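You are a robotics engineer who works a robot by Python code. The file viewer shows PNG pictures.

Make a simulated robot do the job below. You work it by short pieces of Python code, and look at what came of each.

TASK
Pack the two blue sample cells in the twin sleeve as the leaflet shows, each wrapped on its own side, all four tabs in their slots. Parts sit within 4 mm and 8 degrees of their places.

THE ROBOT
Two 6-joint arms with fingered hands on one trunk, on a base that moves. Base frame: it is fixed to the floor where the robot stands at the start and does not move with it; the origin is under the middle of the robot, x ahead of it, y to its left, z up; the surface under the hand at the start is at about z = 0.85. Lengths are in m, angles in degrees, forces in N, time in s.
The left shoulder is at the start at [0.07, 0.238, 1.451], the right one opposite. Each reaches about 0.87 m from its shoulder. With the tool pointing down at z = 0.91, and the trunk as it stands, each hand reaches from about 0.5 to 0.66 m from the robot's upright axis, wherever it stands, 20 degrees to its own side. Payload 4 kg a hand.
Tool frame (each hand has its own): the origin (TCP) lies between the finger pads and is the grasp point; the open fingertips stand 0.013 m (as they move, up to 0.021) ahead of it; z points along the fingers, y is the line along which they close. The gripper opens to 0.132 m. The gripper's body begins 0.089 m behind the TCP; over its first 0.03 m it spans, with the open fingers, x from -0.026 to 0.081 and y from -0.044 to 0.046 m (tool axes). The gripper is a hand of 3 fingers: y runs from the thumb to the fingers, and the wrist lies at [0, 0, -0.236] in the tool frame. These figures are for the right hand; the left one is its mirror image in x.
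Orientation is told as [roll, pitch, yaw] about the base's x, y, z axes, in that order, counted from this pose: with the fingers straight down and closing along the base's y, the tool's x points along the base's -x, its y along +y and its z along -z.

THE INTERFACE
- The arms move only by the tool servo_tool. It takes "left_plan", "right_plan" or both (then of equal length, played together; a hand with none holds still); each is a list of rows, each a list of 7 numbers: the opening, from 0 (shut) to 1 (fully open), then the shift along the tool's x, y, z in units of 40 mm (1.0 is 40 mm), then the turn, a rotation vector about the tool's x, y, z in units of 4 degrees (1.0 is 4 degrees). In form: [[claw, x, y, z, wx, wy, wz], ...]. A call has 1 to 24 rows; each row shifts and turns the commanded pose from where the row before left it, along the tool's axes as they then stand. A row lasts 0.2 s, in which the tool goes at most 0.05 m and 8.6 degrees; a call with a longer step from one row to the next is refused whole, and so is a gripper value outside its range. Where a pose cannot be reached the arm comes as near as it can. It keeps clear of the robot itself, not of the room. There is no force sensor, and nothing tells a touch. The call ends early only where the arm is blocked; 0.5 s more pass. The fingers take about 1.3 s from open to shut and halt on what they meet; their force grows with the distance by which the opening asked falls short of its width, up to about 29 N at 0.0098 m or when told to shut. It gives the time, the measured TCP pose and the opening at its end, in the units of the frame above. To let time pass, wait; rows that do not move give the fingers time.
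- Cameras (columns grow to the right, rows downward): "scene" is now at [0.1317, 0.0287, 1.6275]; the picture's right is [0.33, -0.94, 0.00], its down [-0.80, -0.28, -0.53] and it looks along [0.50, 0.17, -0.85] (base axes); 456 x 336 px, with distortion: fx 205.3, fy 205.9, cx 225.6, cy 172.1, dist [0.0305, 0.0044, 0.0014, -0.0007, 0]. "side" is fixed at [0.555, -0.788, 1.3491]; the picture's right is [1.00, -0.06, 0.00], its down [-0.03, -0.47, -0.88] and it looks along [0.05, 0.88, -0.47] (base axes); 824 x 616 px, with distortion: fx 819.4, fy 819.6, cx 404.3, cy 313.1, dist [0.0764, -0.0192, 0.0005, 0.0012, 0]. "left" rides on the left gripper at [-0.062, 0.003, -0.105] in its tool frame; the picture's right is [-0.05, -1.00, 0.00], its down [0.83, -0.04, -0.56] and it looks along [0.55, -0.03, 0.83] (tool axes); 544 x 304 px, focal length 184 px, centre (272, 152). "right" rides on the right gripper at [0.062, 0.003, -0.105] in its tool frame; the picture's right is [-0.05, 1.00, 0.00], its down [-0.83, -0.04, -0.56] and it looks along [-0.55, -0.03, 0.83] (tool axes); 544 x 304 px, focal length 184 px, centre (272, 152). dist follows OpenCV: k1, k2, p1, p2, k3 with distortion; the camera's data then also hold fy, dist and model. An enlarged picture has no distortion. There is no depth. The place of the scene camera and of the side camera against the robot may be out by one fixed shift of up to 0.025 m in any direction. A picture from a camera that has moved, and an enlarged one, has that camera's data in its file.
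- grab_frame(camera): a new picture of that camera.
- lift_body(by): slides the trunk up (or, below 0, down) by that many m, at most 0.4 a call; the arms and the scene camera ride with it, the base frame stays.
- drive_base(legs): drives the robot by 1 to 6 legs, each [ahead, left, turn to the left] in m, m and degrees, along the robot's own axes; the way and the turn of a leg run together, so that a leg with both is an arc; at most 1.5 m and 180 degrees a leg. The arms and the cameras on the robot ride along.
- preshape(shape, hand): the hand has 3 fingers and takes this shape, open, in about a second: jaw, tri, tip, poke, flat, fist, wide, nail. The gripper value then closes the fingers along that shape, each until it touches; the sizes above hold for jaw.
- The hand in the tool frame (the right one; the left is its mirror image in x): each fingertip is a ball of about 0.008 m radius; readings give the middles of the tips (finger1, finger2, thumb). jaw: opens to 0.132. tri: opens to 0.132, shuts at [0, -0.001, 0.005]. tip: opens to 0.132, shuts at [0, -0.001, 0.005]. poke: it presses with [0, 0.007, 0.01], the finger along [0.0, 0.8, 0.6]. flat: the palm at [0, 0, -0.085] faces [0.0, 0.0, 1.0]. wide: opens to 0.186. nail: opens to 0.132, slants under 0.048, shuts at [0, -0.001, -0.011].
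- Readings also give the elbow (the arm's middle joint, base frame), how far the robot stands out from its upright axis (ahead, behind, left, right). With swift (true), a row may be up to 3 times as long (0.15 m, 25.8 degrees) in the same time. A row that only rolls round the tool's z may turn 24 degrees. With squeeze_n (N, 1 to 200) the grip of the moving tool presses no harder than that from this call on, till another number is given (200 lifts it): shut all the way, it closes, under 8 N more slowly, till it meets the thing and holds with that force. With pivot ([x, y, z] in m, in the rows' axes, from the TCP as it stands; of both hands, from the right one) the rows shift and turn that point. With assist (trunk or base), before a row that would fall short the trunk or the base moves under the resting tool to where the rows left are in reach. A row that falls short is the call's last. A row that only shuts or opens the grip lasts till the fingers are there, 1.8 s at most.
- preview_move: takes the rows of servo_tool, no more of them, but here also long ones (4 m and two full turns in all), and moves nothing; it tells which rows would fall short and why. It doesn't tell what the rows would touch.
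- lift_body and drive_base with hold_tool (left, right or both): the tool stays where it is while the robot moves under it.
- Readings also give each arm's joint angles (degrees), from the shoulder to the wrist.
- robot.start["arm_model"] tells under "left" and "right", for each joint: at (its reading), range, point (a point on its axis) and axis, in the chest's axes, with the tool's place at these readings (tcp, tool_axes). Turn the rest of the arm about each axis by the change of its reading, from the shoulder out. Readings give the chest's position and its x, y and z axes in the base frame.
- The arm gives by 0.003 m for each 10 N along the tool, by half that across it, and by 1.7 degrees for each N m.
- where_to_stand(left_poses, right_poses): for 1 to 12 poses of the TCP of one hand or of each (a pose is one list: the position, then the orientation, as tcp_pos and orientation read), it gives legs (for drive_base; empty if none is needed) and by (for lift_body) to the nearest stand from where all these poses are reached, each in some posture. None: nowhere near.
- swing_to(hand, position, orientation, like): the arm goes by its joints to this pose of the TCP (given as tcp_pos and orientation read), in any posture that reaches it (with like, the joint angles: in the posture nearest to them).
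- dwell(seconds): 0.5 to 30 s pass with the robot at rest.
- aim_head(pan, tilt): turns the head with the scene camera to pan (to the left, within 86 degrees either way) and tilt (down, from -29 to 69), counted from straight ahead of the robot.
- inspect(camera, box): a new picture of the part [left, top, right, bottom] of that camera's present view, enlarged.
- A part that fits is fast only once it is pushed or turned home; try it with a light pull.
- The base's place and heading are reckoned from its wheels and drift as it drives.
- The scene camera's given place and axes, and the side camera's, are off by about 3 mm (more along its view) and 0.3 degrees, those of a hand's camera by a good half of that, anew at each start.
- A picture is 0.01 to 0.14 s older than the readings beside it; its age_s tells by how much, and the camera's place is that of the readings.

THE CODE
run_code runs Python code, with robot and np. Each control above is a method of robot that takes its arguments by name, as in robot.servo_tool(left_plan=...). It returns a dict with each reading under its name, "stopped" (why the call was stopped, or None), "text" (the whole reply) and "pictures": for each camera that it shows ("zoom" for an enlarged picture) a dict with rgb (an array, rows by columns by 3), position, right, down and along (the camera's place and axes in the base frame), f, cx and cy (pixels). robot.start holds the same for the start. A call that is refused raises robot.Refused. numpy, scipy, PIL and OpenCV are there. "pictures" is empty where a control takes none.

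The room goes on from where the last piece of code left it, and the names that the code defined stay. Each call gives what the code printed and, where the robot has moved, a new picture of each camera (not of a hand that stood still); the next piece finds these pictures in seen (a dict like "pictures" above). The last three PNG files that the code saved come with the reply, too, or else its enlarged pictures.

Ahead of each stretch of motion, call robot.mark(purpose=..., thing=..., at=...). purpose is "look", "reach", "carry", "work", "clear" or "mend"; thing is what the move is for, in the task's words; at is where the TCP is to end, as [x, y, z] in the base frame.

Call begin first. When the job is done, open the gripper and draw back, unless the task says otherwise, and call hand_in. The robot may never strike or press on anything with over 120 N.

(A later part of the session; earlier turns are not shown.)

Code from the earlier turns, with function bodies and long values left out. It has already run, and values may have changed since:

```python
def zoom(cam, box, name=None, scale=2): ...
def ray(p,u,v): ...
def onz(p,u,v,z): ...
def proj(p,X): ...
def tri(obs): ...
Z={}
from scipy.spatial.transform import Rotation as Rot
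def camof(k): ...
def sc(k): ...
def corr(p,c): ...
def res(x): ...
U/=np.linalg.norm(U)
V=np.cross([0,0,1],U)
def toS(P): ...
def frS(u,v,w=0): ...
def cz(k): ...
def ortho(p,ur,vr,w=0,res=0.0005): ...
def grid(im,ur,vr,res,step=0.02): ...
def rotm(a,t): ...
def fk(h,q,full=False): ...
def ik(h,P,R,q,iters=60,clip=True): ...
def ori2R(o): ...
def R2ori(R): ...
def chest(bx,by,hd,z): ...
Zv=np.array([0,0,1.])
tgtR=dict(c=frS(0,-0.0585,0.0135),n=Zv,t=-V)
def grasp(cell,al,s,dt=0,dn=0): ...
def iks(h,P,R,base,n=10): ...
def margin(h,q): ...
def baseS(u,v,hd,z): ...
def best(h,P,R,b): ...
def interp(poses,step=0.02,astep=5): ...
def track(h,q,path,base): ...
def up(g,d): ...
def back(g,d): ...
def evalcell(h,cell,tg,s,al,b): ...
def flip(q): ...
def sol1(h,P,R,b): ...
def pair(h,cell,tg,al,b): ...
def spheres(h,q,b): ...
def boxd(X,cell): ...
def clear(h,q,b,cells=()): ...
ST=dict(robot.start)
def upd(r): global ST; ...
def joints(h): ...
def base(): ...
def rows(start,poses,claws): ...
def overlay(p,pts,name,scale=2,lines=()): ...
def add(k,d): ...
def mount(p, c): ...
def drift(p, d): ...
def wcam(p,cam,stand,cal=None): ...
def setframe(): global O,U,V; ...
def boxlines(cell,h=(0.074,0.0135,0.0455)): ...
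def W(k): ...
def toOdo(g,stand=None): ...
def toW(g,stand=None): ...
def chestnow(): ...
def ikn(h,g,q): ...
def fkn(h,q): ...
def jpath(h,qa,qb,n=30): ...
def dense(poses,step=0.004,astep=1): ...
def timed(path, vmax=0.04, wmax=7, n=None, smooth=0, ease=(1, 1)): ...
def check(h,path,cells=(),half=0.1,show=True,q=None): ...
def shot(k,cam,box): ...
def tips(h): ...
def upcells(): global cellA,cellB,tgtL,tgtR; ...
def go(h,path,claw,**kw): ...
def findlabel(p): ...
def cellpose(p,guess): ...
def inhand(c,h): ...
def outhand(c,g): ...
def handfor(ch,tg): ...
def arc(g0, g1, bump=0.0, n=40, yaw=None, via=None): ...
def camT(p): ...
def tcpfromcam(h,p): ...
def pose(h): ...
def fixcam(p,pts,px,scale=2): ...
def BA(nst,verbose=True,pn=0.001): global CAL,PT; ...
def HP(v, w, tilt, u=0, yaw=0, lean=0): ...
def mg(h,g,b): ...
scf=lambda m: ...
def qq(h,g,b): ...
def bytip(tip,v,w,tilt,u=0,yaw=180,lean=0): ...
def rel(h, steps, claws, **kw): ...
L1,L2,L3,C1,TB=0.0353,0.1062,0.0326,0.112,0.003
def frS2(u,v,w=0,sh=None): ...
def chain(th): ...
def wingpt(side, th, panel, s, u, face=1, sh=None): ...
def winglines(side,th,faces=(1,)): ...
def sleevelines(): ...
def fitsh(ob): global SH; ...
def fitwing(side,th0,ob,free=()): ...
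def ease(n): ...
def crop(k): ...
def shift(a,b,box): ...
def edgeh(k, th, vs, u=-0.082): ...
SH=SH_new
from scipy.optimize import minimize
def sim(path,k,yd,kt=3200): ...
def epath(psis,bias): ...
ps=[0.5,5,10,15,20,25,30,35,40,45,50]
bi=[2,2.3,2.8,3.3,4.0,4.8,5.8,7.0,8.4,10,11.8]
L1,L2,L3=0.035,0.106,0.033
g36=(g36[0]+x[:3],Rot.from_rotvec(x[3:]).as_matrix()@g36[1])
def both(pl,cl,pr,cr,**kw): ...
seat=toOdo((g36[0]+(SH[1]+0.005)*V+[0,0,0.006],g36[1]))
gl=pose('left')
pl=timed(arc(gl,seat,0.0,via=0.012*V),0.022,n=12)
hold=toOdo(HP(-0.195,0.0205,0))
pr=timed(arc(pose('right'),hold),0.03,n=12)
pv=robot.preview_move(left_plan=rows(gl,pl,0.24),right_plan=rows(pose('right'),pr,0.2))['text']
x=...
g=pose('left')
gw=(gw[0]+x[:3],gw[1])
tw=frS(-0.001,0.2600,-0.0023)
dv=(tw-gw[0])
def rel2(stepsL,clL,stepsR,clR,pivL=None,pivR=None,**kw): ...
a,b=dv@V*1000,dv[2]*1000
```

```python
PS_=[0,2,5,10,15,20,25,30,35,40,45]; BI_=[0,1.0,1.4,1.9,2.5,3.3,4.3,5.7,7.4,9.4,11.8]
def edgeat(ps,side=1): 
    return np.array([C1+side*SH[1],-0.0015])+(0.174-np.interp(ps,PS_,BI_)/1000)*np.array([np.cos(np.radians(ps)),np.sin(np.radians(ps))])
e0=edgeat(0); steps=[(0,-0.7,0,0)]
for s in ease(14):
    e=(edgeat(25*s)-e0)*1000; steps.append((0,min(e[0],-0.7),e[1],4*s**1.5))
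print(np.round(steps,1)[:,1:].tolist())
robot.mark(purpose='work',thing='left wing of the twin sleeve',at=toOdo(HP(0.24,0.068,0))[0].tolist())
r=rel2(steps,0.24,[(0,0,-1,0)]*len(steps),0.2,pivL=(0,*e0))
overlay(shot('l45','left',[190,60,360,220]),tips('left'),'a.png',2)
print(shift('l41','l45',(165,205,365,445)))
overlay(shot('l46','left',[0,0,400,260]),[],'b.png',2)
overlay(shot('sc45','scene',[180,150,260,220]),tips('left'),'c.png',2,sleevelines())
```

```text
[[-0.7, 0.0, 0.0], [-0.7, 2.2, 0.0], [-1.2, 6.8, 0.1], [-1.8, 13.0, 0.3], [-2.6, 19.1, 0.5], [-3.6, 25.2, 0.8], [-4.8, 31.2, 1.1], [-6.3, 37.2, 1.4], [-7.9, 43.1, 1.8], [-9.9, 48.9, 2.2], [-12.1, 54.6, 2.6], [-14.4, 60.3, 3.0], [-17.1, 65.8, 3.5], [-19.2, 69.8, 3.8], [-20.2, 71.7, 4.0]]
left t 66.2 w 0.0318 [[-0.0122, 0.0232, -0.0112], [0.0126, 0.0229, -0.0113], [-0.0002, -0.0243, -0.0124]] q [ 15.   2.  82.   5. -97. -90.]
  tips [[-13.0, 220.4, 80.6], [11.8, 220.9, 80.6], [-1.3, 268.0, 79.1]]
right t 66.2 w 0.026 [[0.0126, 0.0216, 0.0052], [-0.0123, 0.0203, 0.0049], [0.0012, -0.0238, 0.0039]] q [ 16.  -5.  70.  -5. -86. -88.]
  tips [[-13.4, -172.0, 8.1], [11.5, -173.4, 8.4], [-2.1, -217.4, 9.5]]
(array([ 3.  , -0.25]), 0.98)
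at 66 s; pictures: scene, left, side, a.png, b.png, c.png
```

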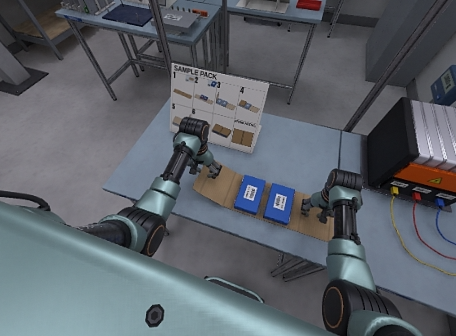

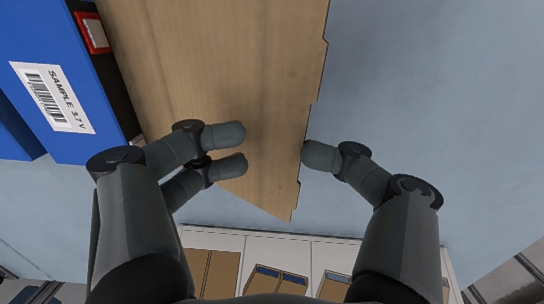

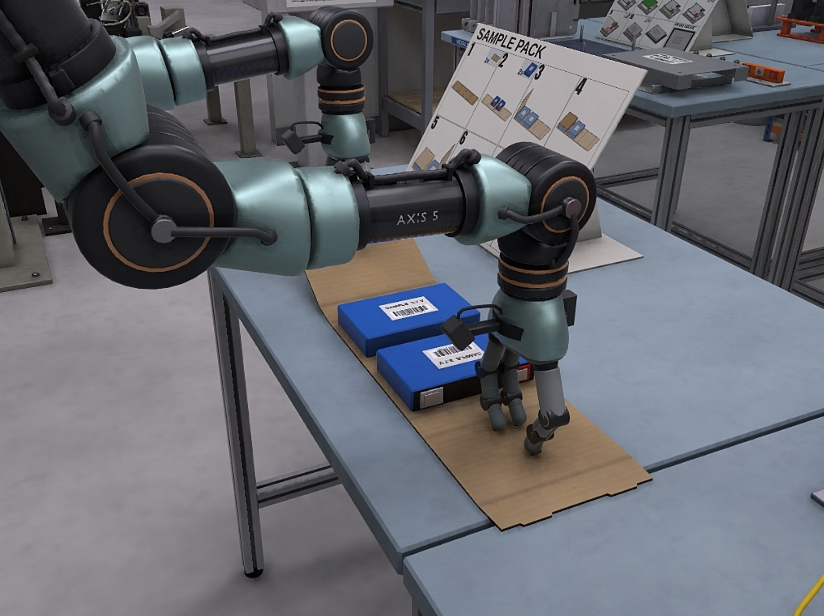

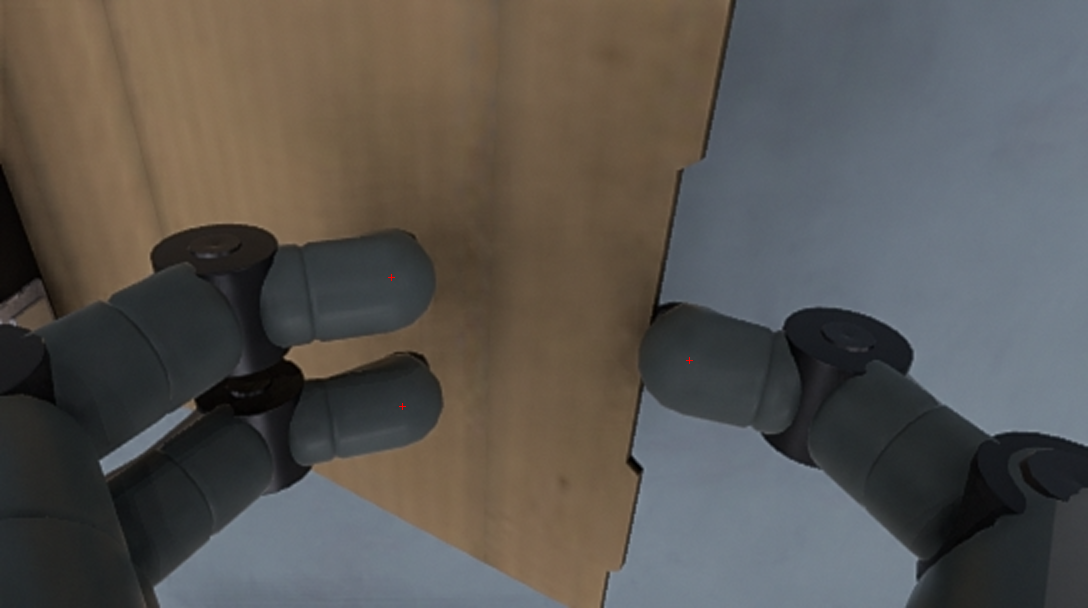

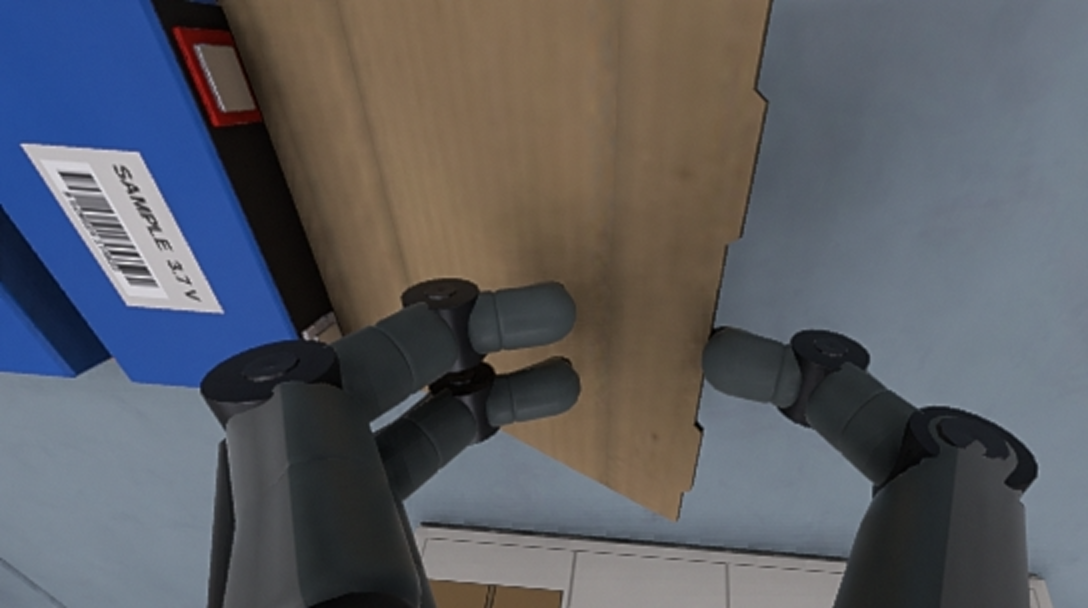

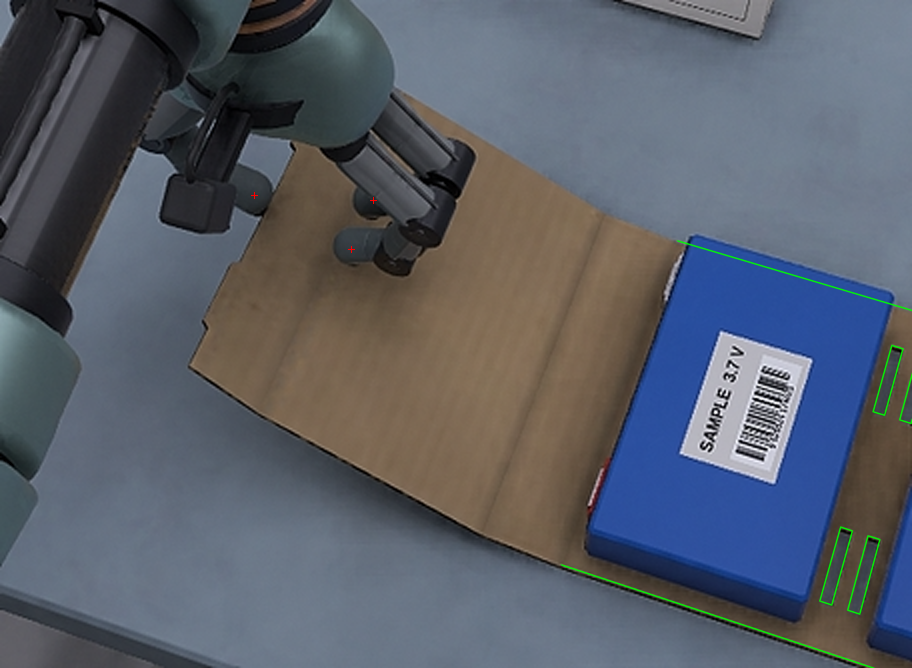

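```python
th=fitwing(1,np.array([6,22,6.]),[('sc45',(3,L3,-.079),(190,365)),('sc45',(3,0,-.082),(266,414)),('sc45',(2,0,-.082),(484,534)),('sc45',(2,0,.082),(603,213)),('l46',(3,L3,.079),(677,520)),('l46',(3,0,.082),(597,480)),('l45',(3,L3,-.029),(679,171)),('l45',(3,L3,.029),(628,459))],free=['l46','l45'])
overlay(W('sc45'),[],'c.png',2,winglines(1,th))
```

```text
th [ 6.  23.7 -2.7] sd [1.2 1.5 1.8] rms 1.43 chain [[112.0, -1.5], [146.8, 2.2], [238.9, 54.7], [268.3, 69.6]] [1.8 2.3 0.9 1.3 0.6 0.6]
at 66 s; pictures: c.png
```

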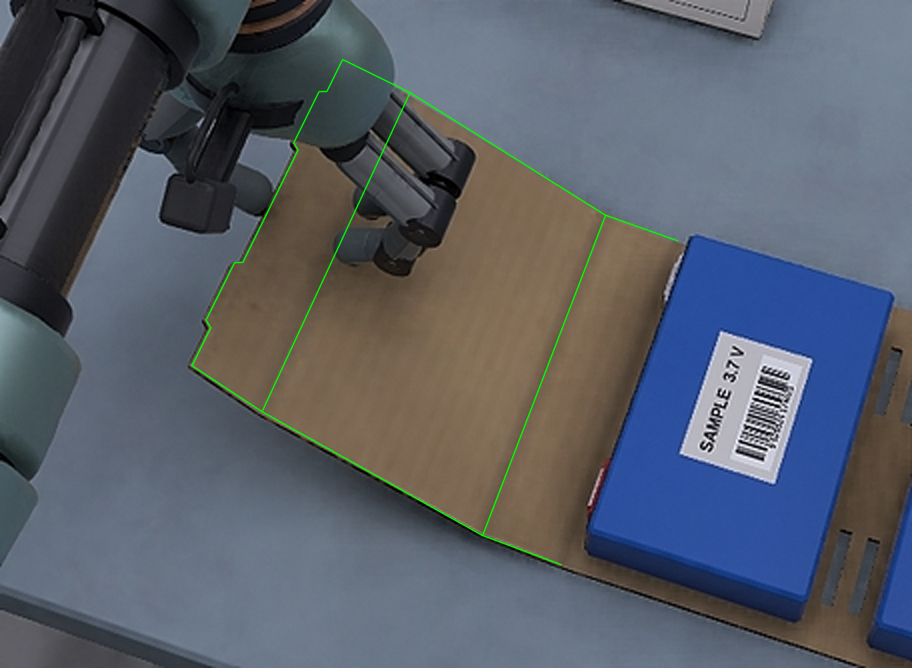

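```python
e0=edgeat(25); steps=[]
for s in ease(6):
    e=(edgeat(25+8.5*s)-e0)*1000; steps.append((0,e[0],e[1],2*s))
robot.mark(purpose='work',thing='left wing of the twin sleeve',at=toOdo(HP(0.227,0.088,0))[0].tolist())
r=rel('left',steps,0.24,piv=(0,*e0))
shot('sc46','scene',[180,140,260,220]); overlay(W('sc46'),[],'a.png',2)
print(shift('l41',(shot('l47','left',[190,60,360,220]),'l47')[1],(165,205,365,445)))
r=rel('left',[(0,3,-1,0),(0,8,-4,0),(0,13,-10,-1)],[0.30,0.345,0.345])
overlay(shot('sc47','scene',[180,140,260,220]),tips('left'),'b.png',2)
overlay(shot('l48','left',[60,0,460,260]),[],'c.png',2)
```

```text
left t 67.7 w 0.0314 [[-0.0122, 0.0232, -0.0112], [0.0126, 0.0229, -0.0113], [-0.0002, -0.0243, -0.0124]] q [  15.   -1.   85.    0. -101.  -89.]
  tips [[-11.5, 206.0, 101.2], [13.3, 206.4, 101.4], [0.2, 253.6, 101.4]]
(array([ 2.25, -0.25]), 0.98)
left t 68.8 w 0.0437 [[-0.0122, 0.0293, -0.0116], [0.0124, 0.0311, -0.0114], [-0.0003, -0.0318, -0.012]] q [ 15.   1.  84.   3. -99. -90.]
  tips [[-11.5, 211.9, 91.6], [13.1, 210.2, 91.6], [0.1, 273.0, 89.9]]
at 69 s; pictures: scene, left, side, a.png, b.png, c.png
```

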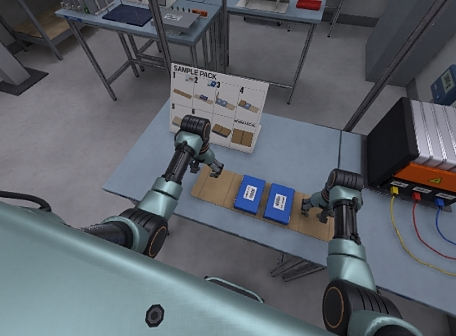

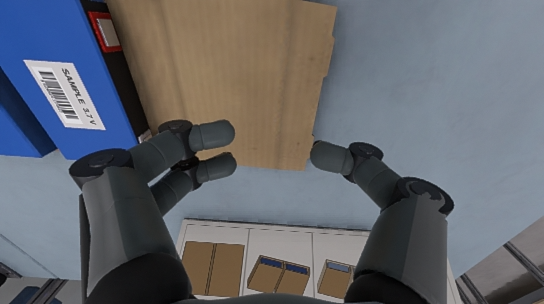

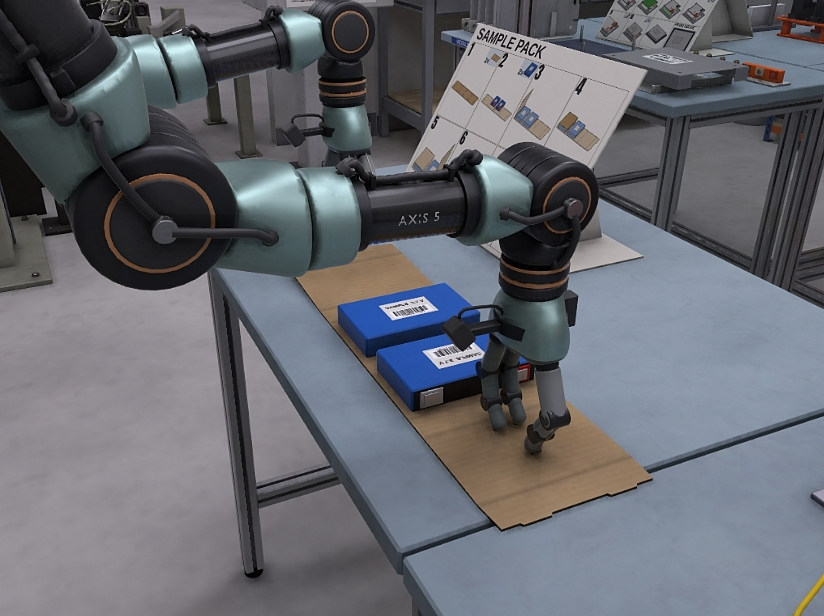

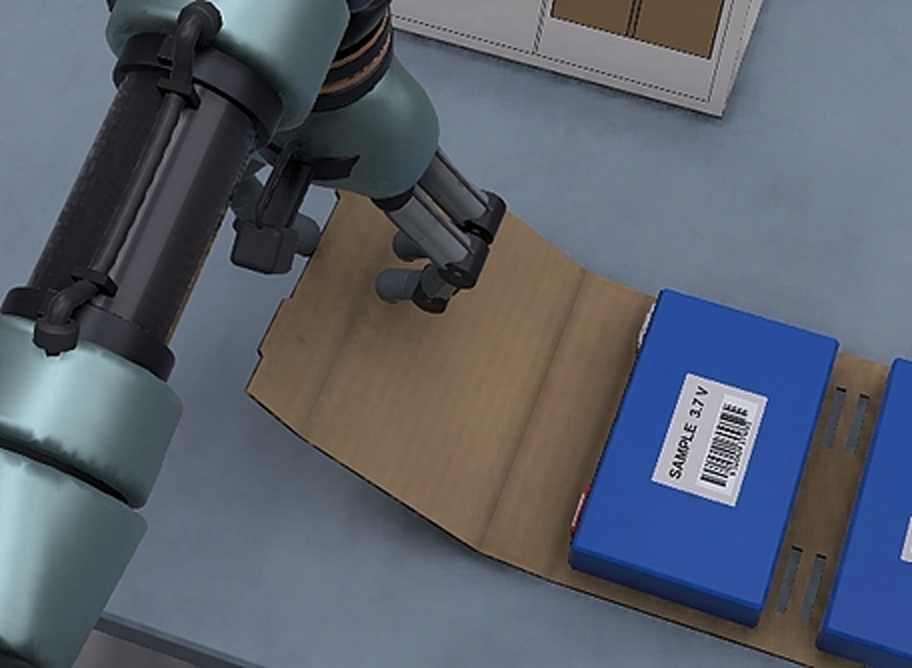

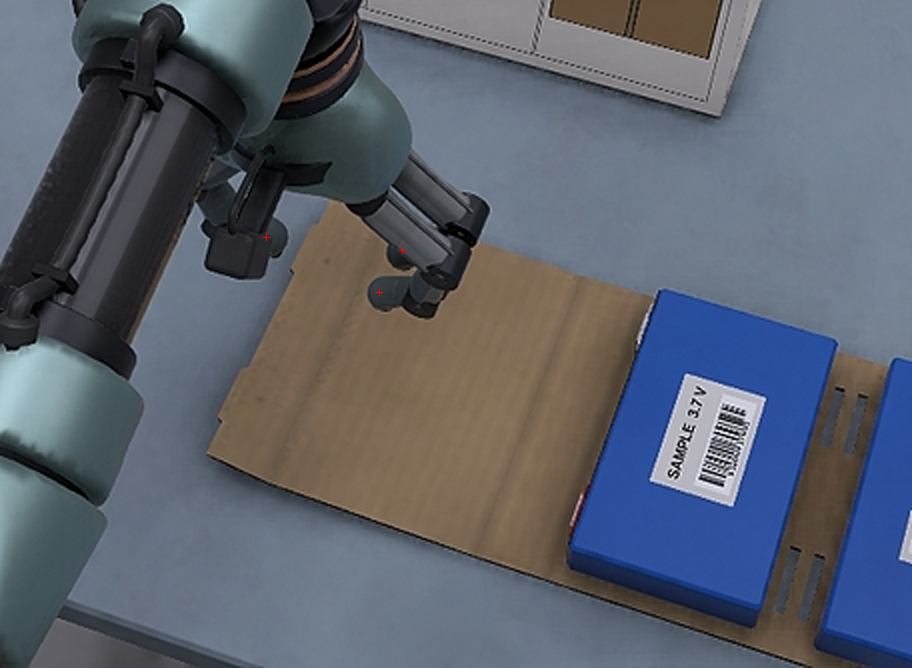

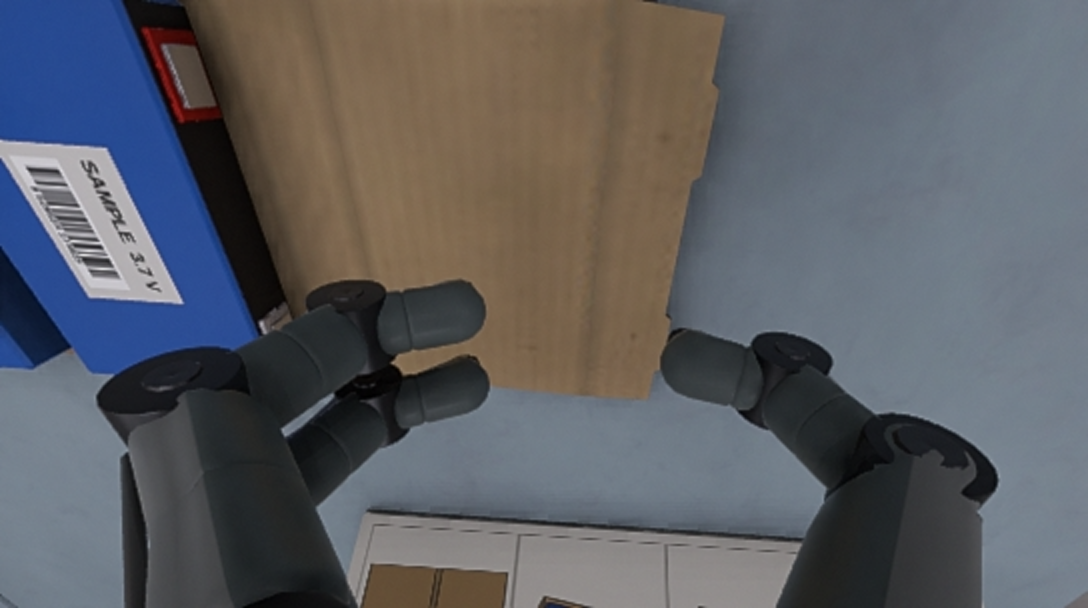

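```python
tha=fitwing(1,np.array([6,33,3.]),[('sc46',(3,L3,-.079),(247,391)),('sc46',(3,0,-.082),(305,440)),('sc46',(2,0,-.082),(478,548)),('sc46',(2,0,.082),(585,268)),('sc46',(3,L3,-.029),(293,297))])
thb=fitwing(1,np.array([0,3,0.]),[('sc47',(3,L3,-.079),(207,454)),('sc47',(3,0,-.082),(274,483)),('sc47',(2,0,-.082),(474,551)),('sc47',(2,0,.082),(582,277)),('l48',(3,L3,-.079),(724,16)),('l48',(3,L3,.079),(650,398))],free=['l48'])
overlay(shot('side47','side',[275,235,415,340]),[],'a.png',1.3,winglines(1,thb)+winglines(1,[0,0,0]))
overlay(W('sc46'),[],'b.png',2,winglines(1,tha))
```

```text
th [ 7.9 30.6  1.8] sd [1.2 1.6 3.2] rms 1.38 chain [[112.0, -1.5], [146.7, 3.3], [229.7, 69.2], [254.8, 90.6]] []
th [0.7 0.3 8. ] sd [1.9 2.6 4. ] rms 1.2 chain [[112.0, -1.5], [147.0, -1.0], [253.0, 1.0], [285.6, 6.2]] [ 1.1 -0.9 -0.2]
at 69 s; pictures: a.png, b.png
```

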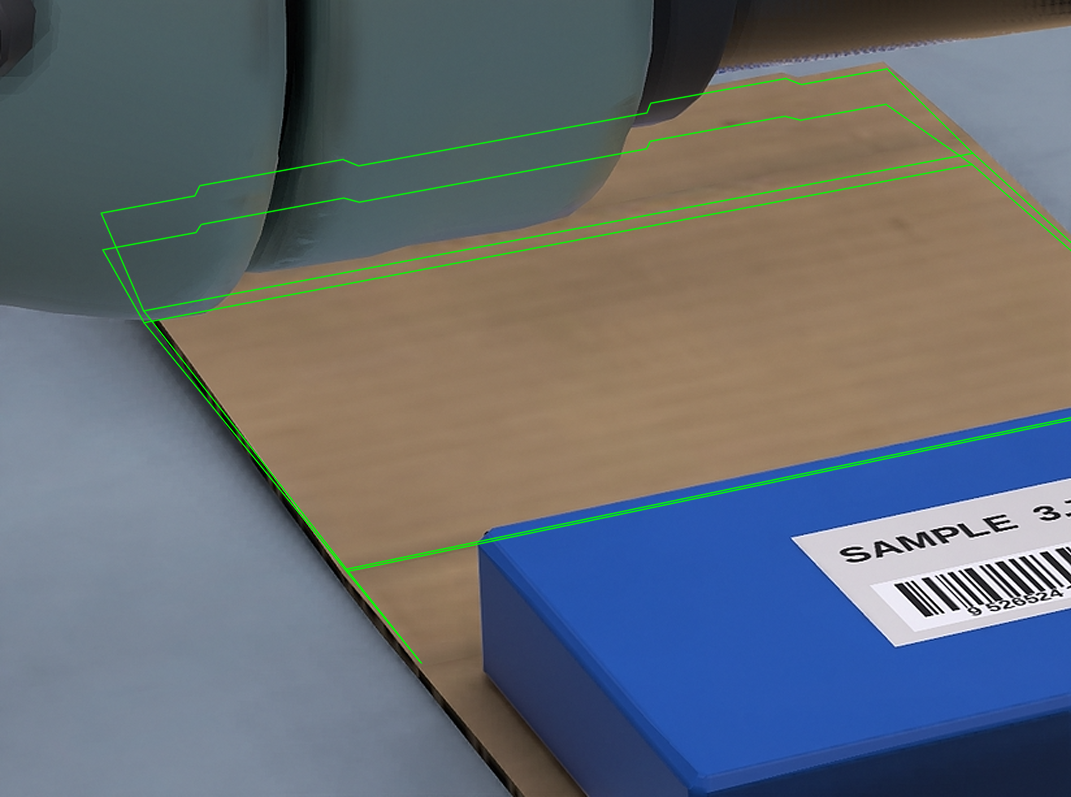

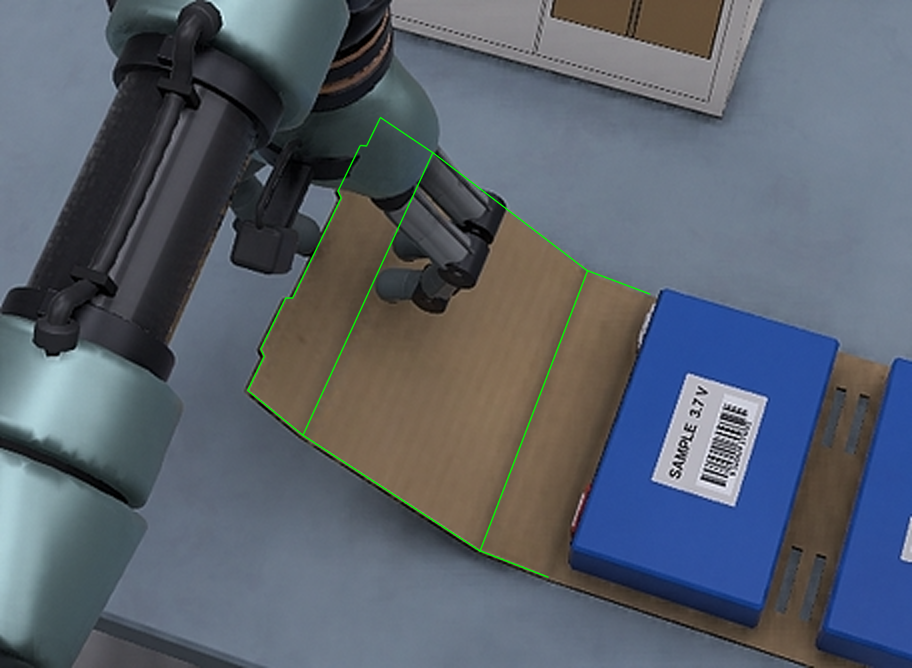

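```python
TH=np.array([0,-0.0316,-0.0124])
t=bytip(TH,0.295,0.0105,-12)
robot.mark(purpose='reach',thing='end flap of the left wing',at=bytip(TH,0.2885,0.006,-12)[0].tolist())
r=go('left',timed(arc(pose('left'),t,via=0.006*V),0.02,4),0.345)
overlay(shot('l49','left',[190,60,360,220]),tips('left'),'a.png',2,winglines(1,[0,3.7,0]))
overlay(shot('side49','side',[275,235,415,340]),tips('left'),'b.png',1.3,winglines(1,[0,3.7,0]))
```

```text
left t 70.5 S [  0.5 259.    2.4] err [ 0.4 -2.5 -2.6] [-0.2  0.2 -0.1] w 0.0437 q [ 17.   8.  66.  20. -84. -95.]
  tips [[-11.6, 230.8, 19.7], [12.9, 231.0, 20.1], [0.2, 292.6, 7.4]]
at 70 s; pictures: scene, left, side, a.png, b.png
```

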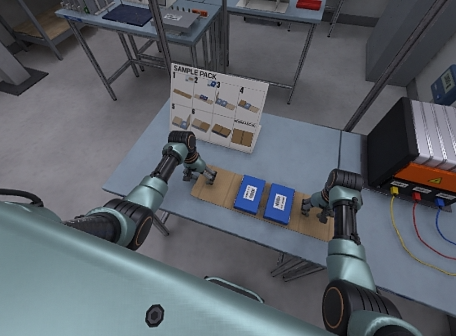

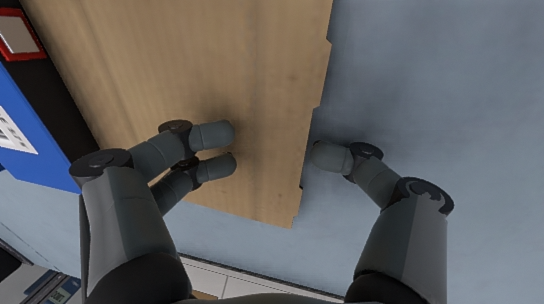

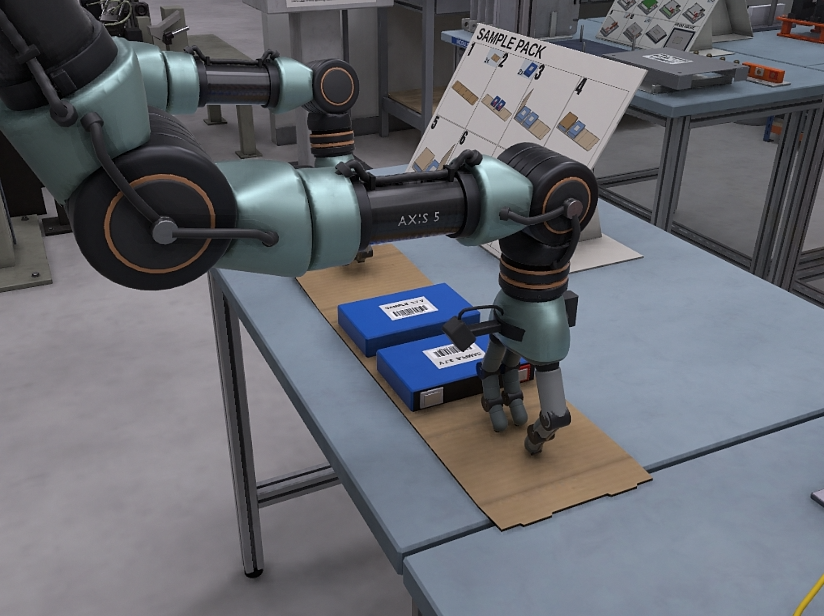

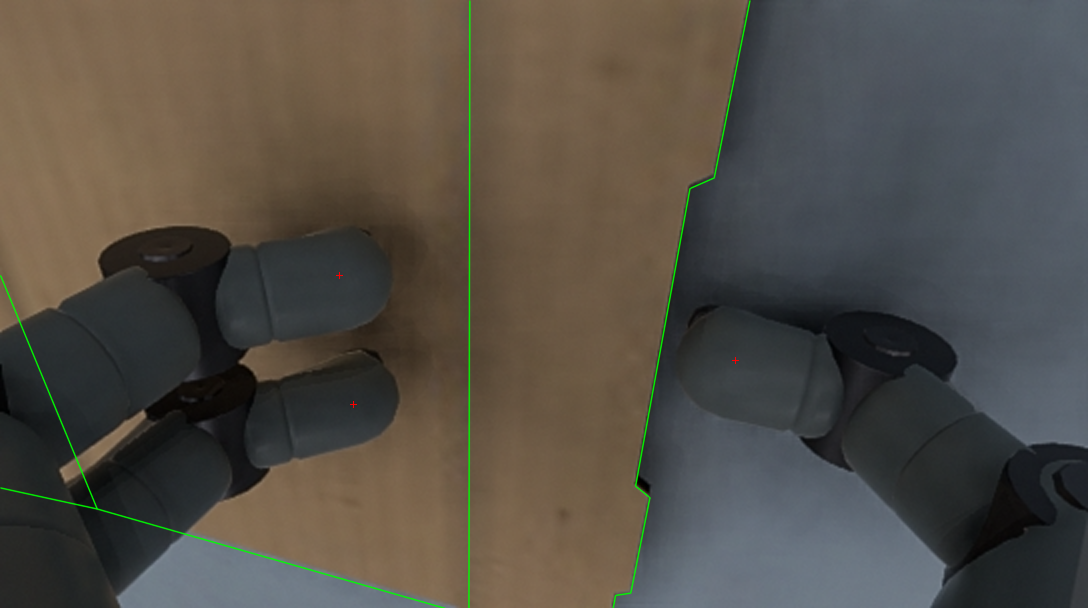

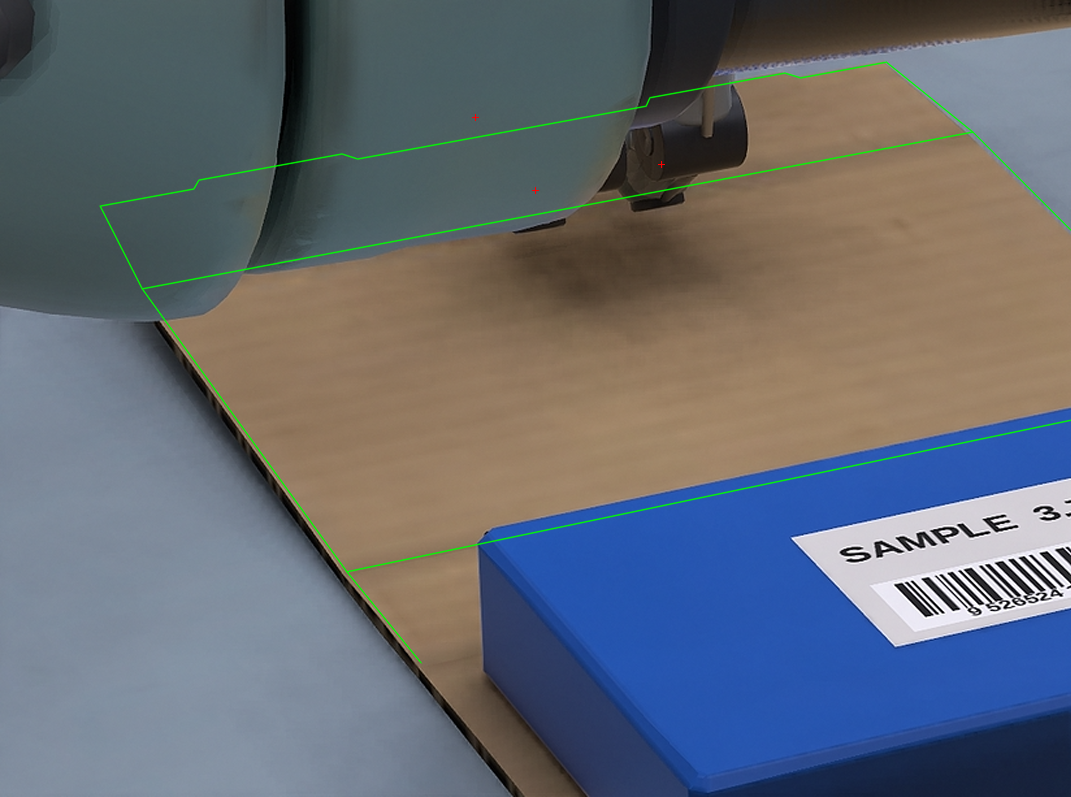

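```python
def flapT(th,tau,p,bias,side=1,tau0=-12):
    H=np.array([C1+L1+side*SH[1]+L2*np.cos(np.radians(p)),-0.0015+L2*np.sin(np.radians(p))]); a=np.radians(p+th)
    t=np.array([np.cos(a),np.sin(a)]); no=np.array([np.sin(a),-np.cos(a)]); b=np.radians(tau-tau0)
    over=a-np.pi/2-b
    if over<=0: T=H+L3*t+0.0015*no+0.009*np.array([np.cos(b),np.sin(b)])
    else: T=H+(L3-0.009*over)*t+0.0105*no
    return T-np.array([bias,0])
def sched(th): return np.interp(th,[0,24,200],[-12,0,0]),np.interp(th,[0,16,200],[3.7,0.5,0.5]),np.interp(th,[0,12,200],[0.001,0.0022,0.0022])
def thumbpath(h,Ts,side=1,T0=None):
    # Ts: (v, w, tilt) for the thumb's centre, in the wing's own sense (v outward, tilt inward)
    return [bytip(TH,side*v,w,side*tau,yaw=180 if h=='left' else 0) for v,w,tau in Ts]
Ts=[(0.2912,0.0060,-12),(0.2893,0.0058,-12)]
for th_ in [0,4,9,15,21,28,35,41,45]:
    tau,p,b=sched(th_); T=flapT(th_,tau,p,b); Ts.append((*T,tau))
    F=T+rotm([0,0,1],np.radians(tau))[:2,:2]@[-0.0625,-0.001]
    print(th_,np.round(T*1000,1),np.round(F*1000,1),'finger gap',round((F[1]-0.0095-(F[0]-0.142)*np.tan(np.radians(p)))*1000,1))
path=thumbpath('left',Ts)
robot.mark(purpose='work',thing='end flap of the left wing',at=path[-1][0].tolist())
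r=go('left',path,0.345,squeeze_n=30)
overlay(shot('l50','left',[190,60,360,220]),tips('left'),'a.png',2,winglines(1,[0,0.5,45]))
overlay(shot('sc50','scene',[180,150,260,220]),tips('left'),'c.png',2,sleevelines()+winglines(1,[0,0.5,45]))
```

```text
0 [288.7   6. ] [227.3  18. ] finger gap 3.0
4 [288.3   6.7] [226.6  16.5] finger gap 2.7
9 [287.6   7.5] [225.5  14.7] finger gap 2.4
15 [286.8   8.5] [224.4  12.4] finger gap 1.9
21 [285.8  11.8] [223.3  12.4] finger gap 2.2
28 [284.2  15.7] [221.7  14.7] finger gap 4.5
35 [282.2  19.2] [219.7  18.2] finger gap 8.1
41 [280.2  22. ] [217.7  21. ] finger gap 10.9
45 [278.7  23.8] [216.2  22.8] finger gap 12.6
left t 73.2 S [ -1.2 250.1  14.1] err [-1.1  3.1  2.7] [-0.1 -0.1 -0. ] w 0.0473 q [ 15.   1.  72.   1. -87. -90.]
  tips [[-12.8, 220.0, 26.1], [11.2, 219.0, 25.5], [-1.4, 284.0, 25.2]]
at 73 s; pictures: scene, left, side, a.png, c.png
```

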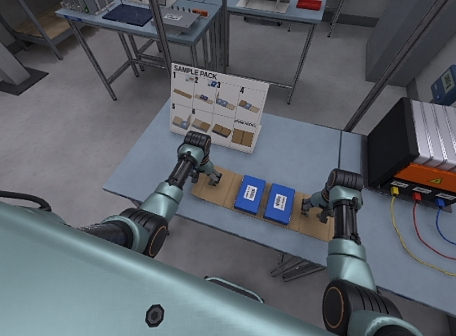

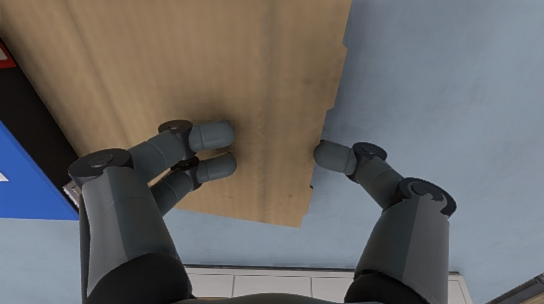

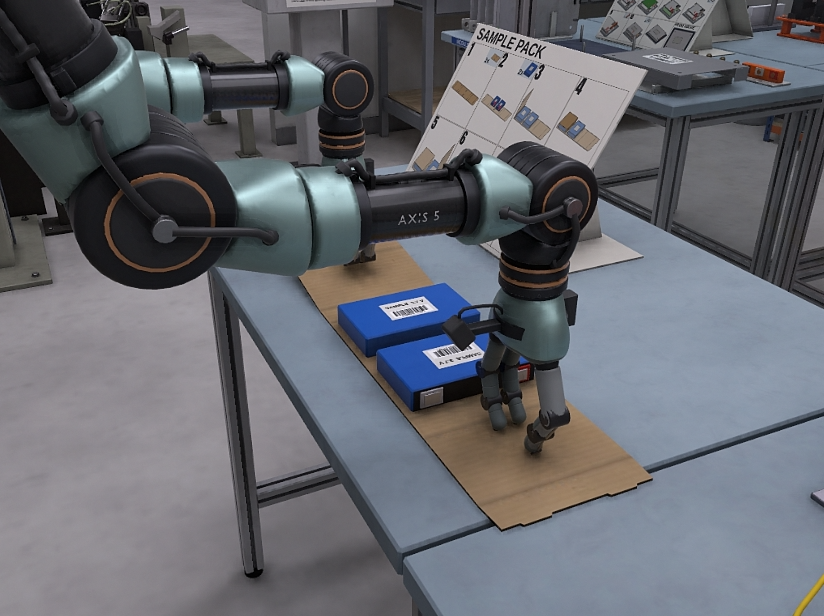

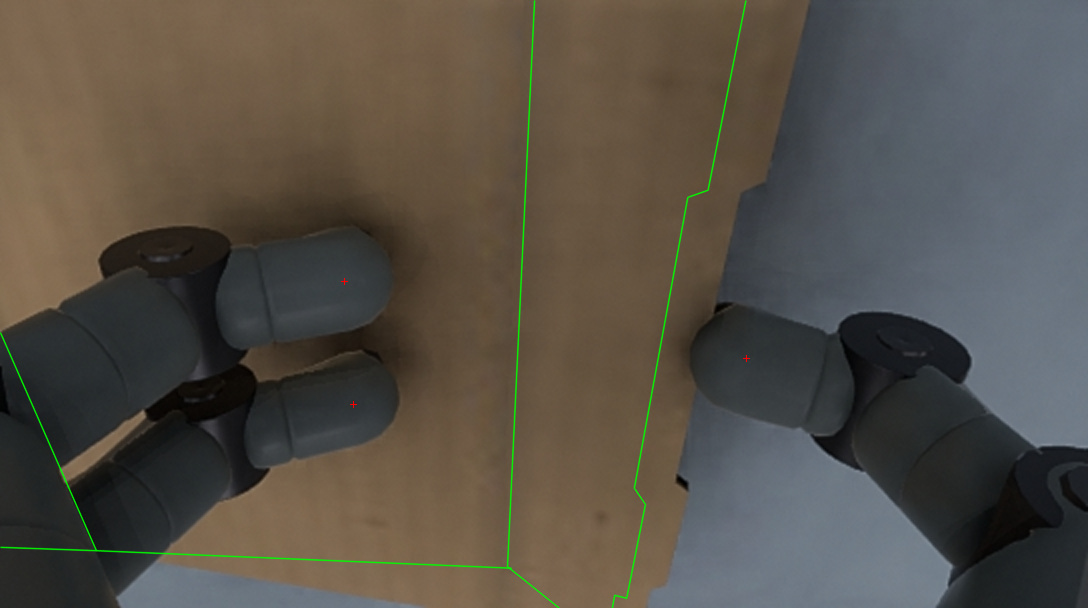

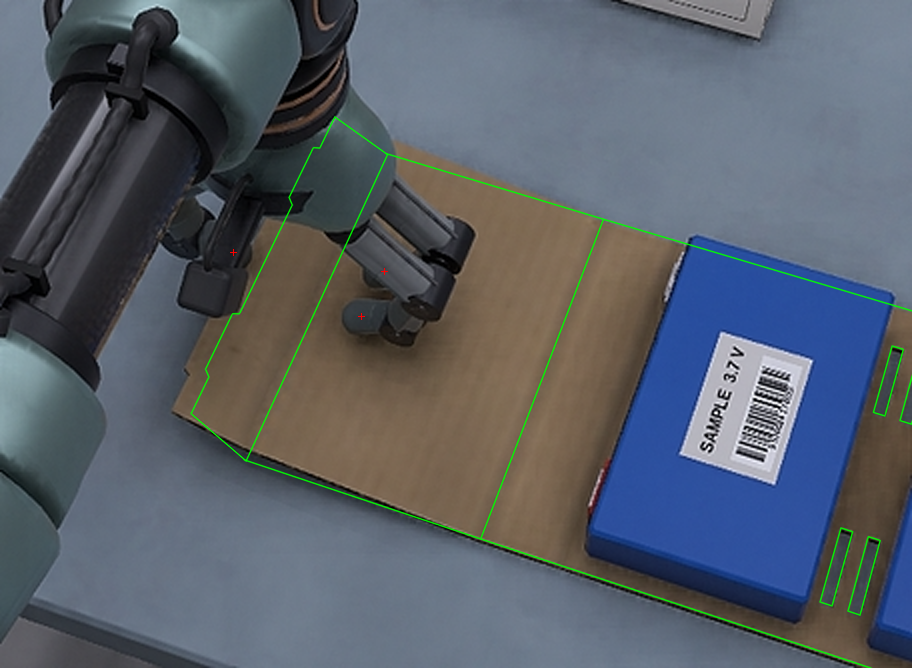

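```python
overlay(shot('sc51','scene',[185,175,235,215]),[],'a.png',2)
overlay(shot('side51','side',[290,225,440,345]),tips('left'),'b.png',1.3,winglines(1,[0,7,0]))
overlay(shot('l51','left',[100,0,420,250]),[],'c.png',2,winglines(1,[0,7,0]))
```

```text
at 73 s; pictures: a.png, b.png, c.png
```

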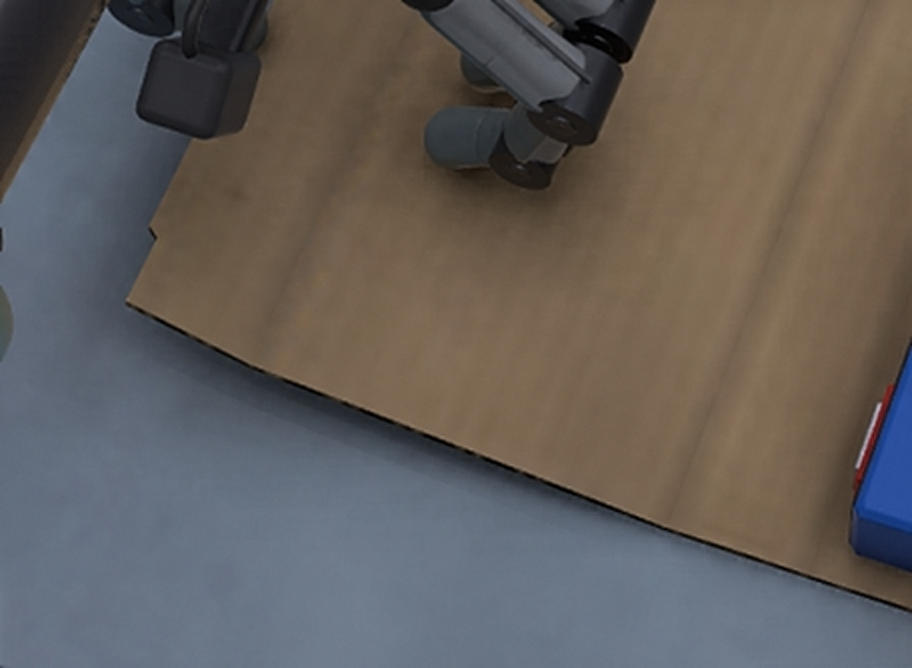

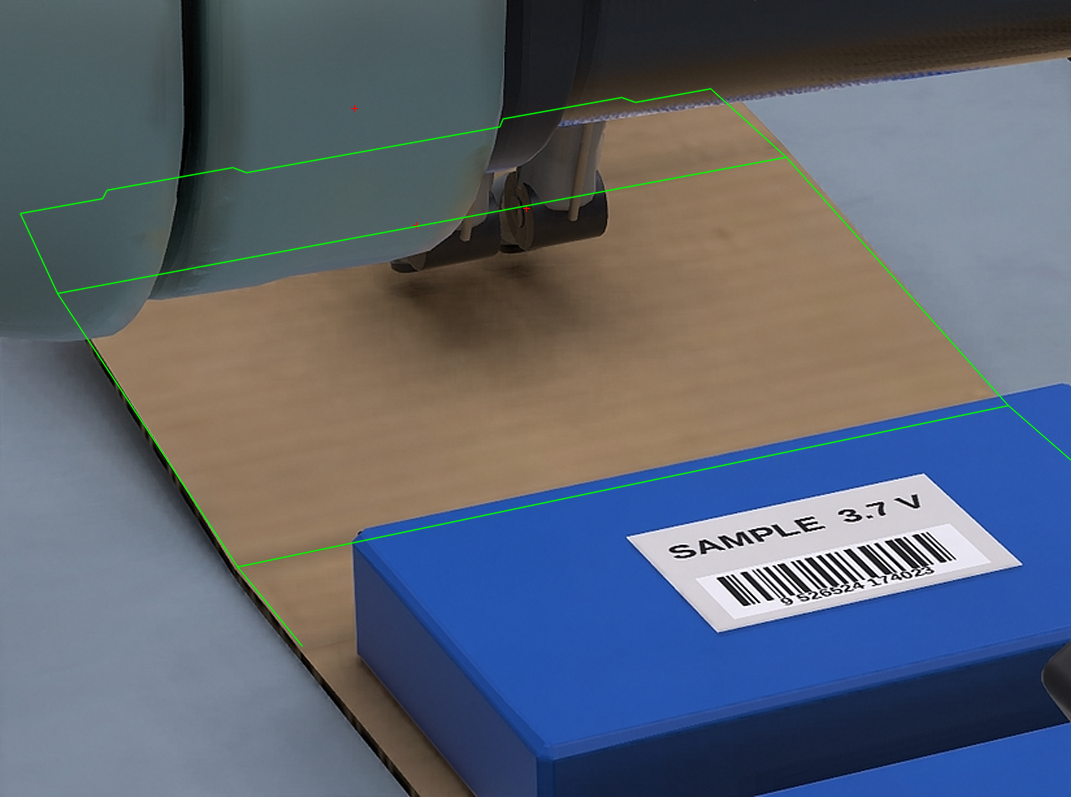

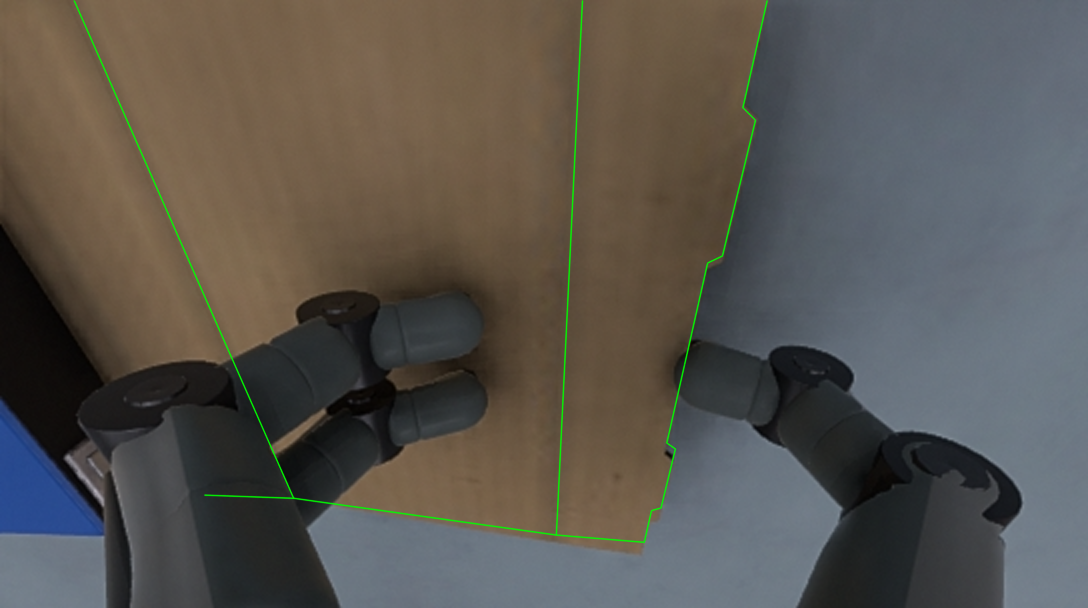

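```python
c1=np.array([C1+SH[1],-0.0015])
def rc(ps): return np.interp(ps,[6.6,15,25,33.5,44,52,57],[168.7,169.0,168.4,166.0,161.6,157.8,155.2])/1000
def pol(ps): return c1+rc(ps)*np.array([np.cos(np.radians(ps)),np.sin(np.radians(ps))])
e0=pol(6.6); steps=[]
for s in ease(20):
    e=(pol(6.6+45.4*s)-e0)*1000; steps.append((0,e[0],e[1],np.interp(s,[0,0.25,0.5,1],[0,-4,-4,4])))
robot.mark(purpose='mend',thing='left wing of the twin sleeve',at=toOdo(HP(0.18,0.122,0))[0].tolist())
r=rel('left',steps,0.345,piv=(0,0.2794,0.0183))
overlay(shot('sc52','scene',[180,135,260,215]),[],'a.png',2,winglines(1,[7,54,3]))
overlay(shot('l52','left',[100,0,420,250]),[],'c.png',2,winglines(1,[7,54,3]))
```

```text
left t 77.3 w 0.0472 [[-0.0116, 0.0302, -0.012], [0.0124, 0.0311, -0.0114], [0.0, -0.0314, -0.0111]] q [  16.   -9.   88.  -12. -104.  -90.]
  tips [[-12.1, 160.6, 122.2], [11.9, 159.7, 121.5], [-0.7, 222.2, 123.7]]
at 77 s; pictures: scene, left, side, a.png, c.png
```

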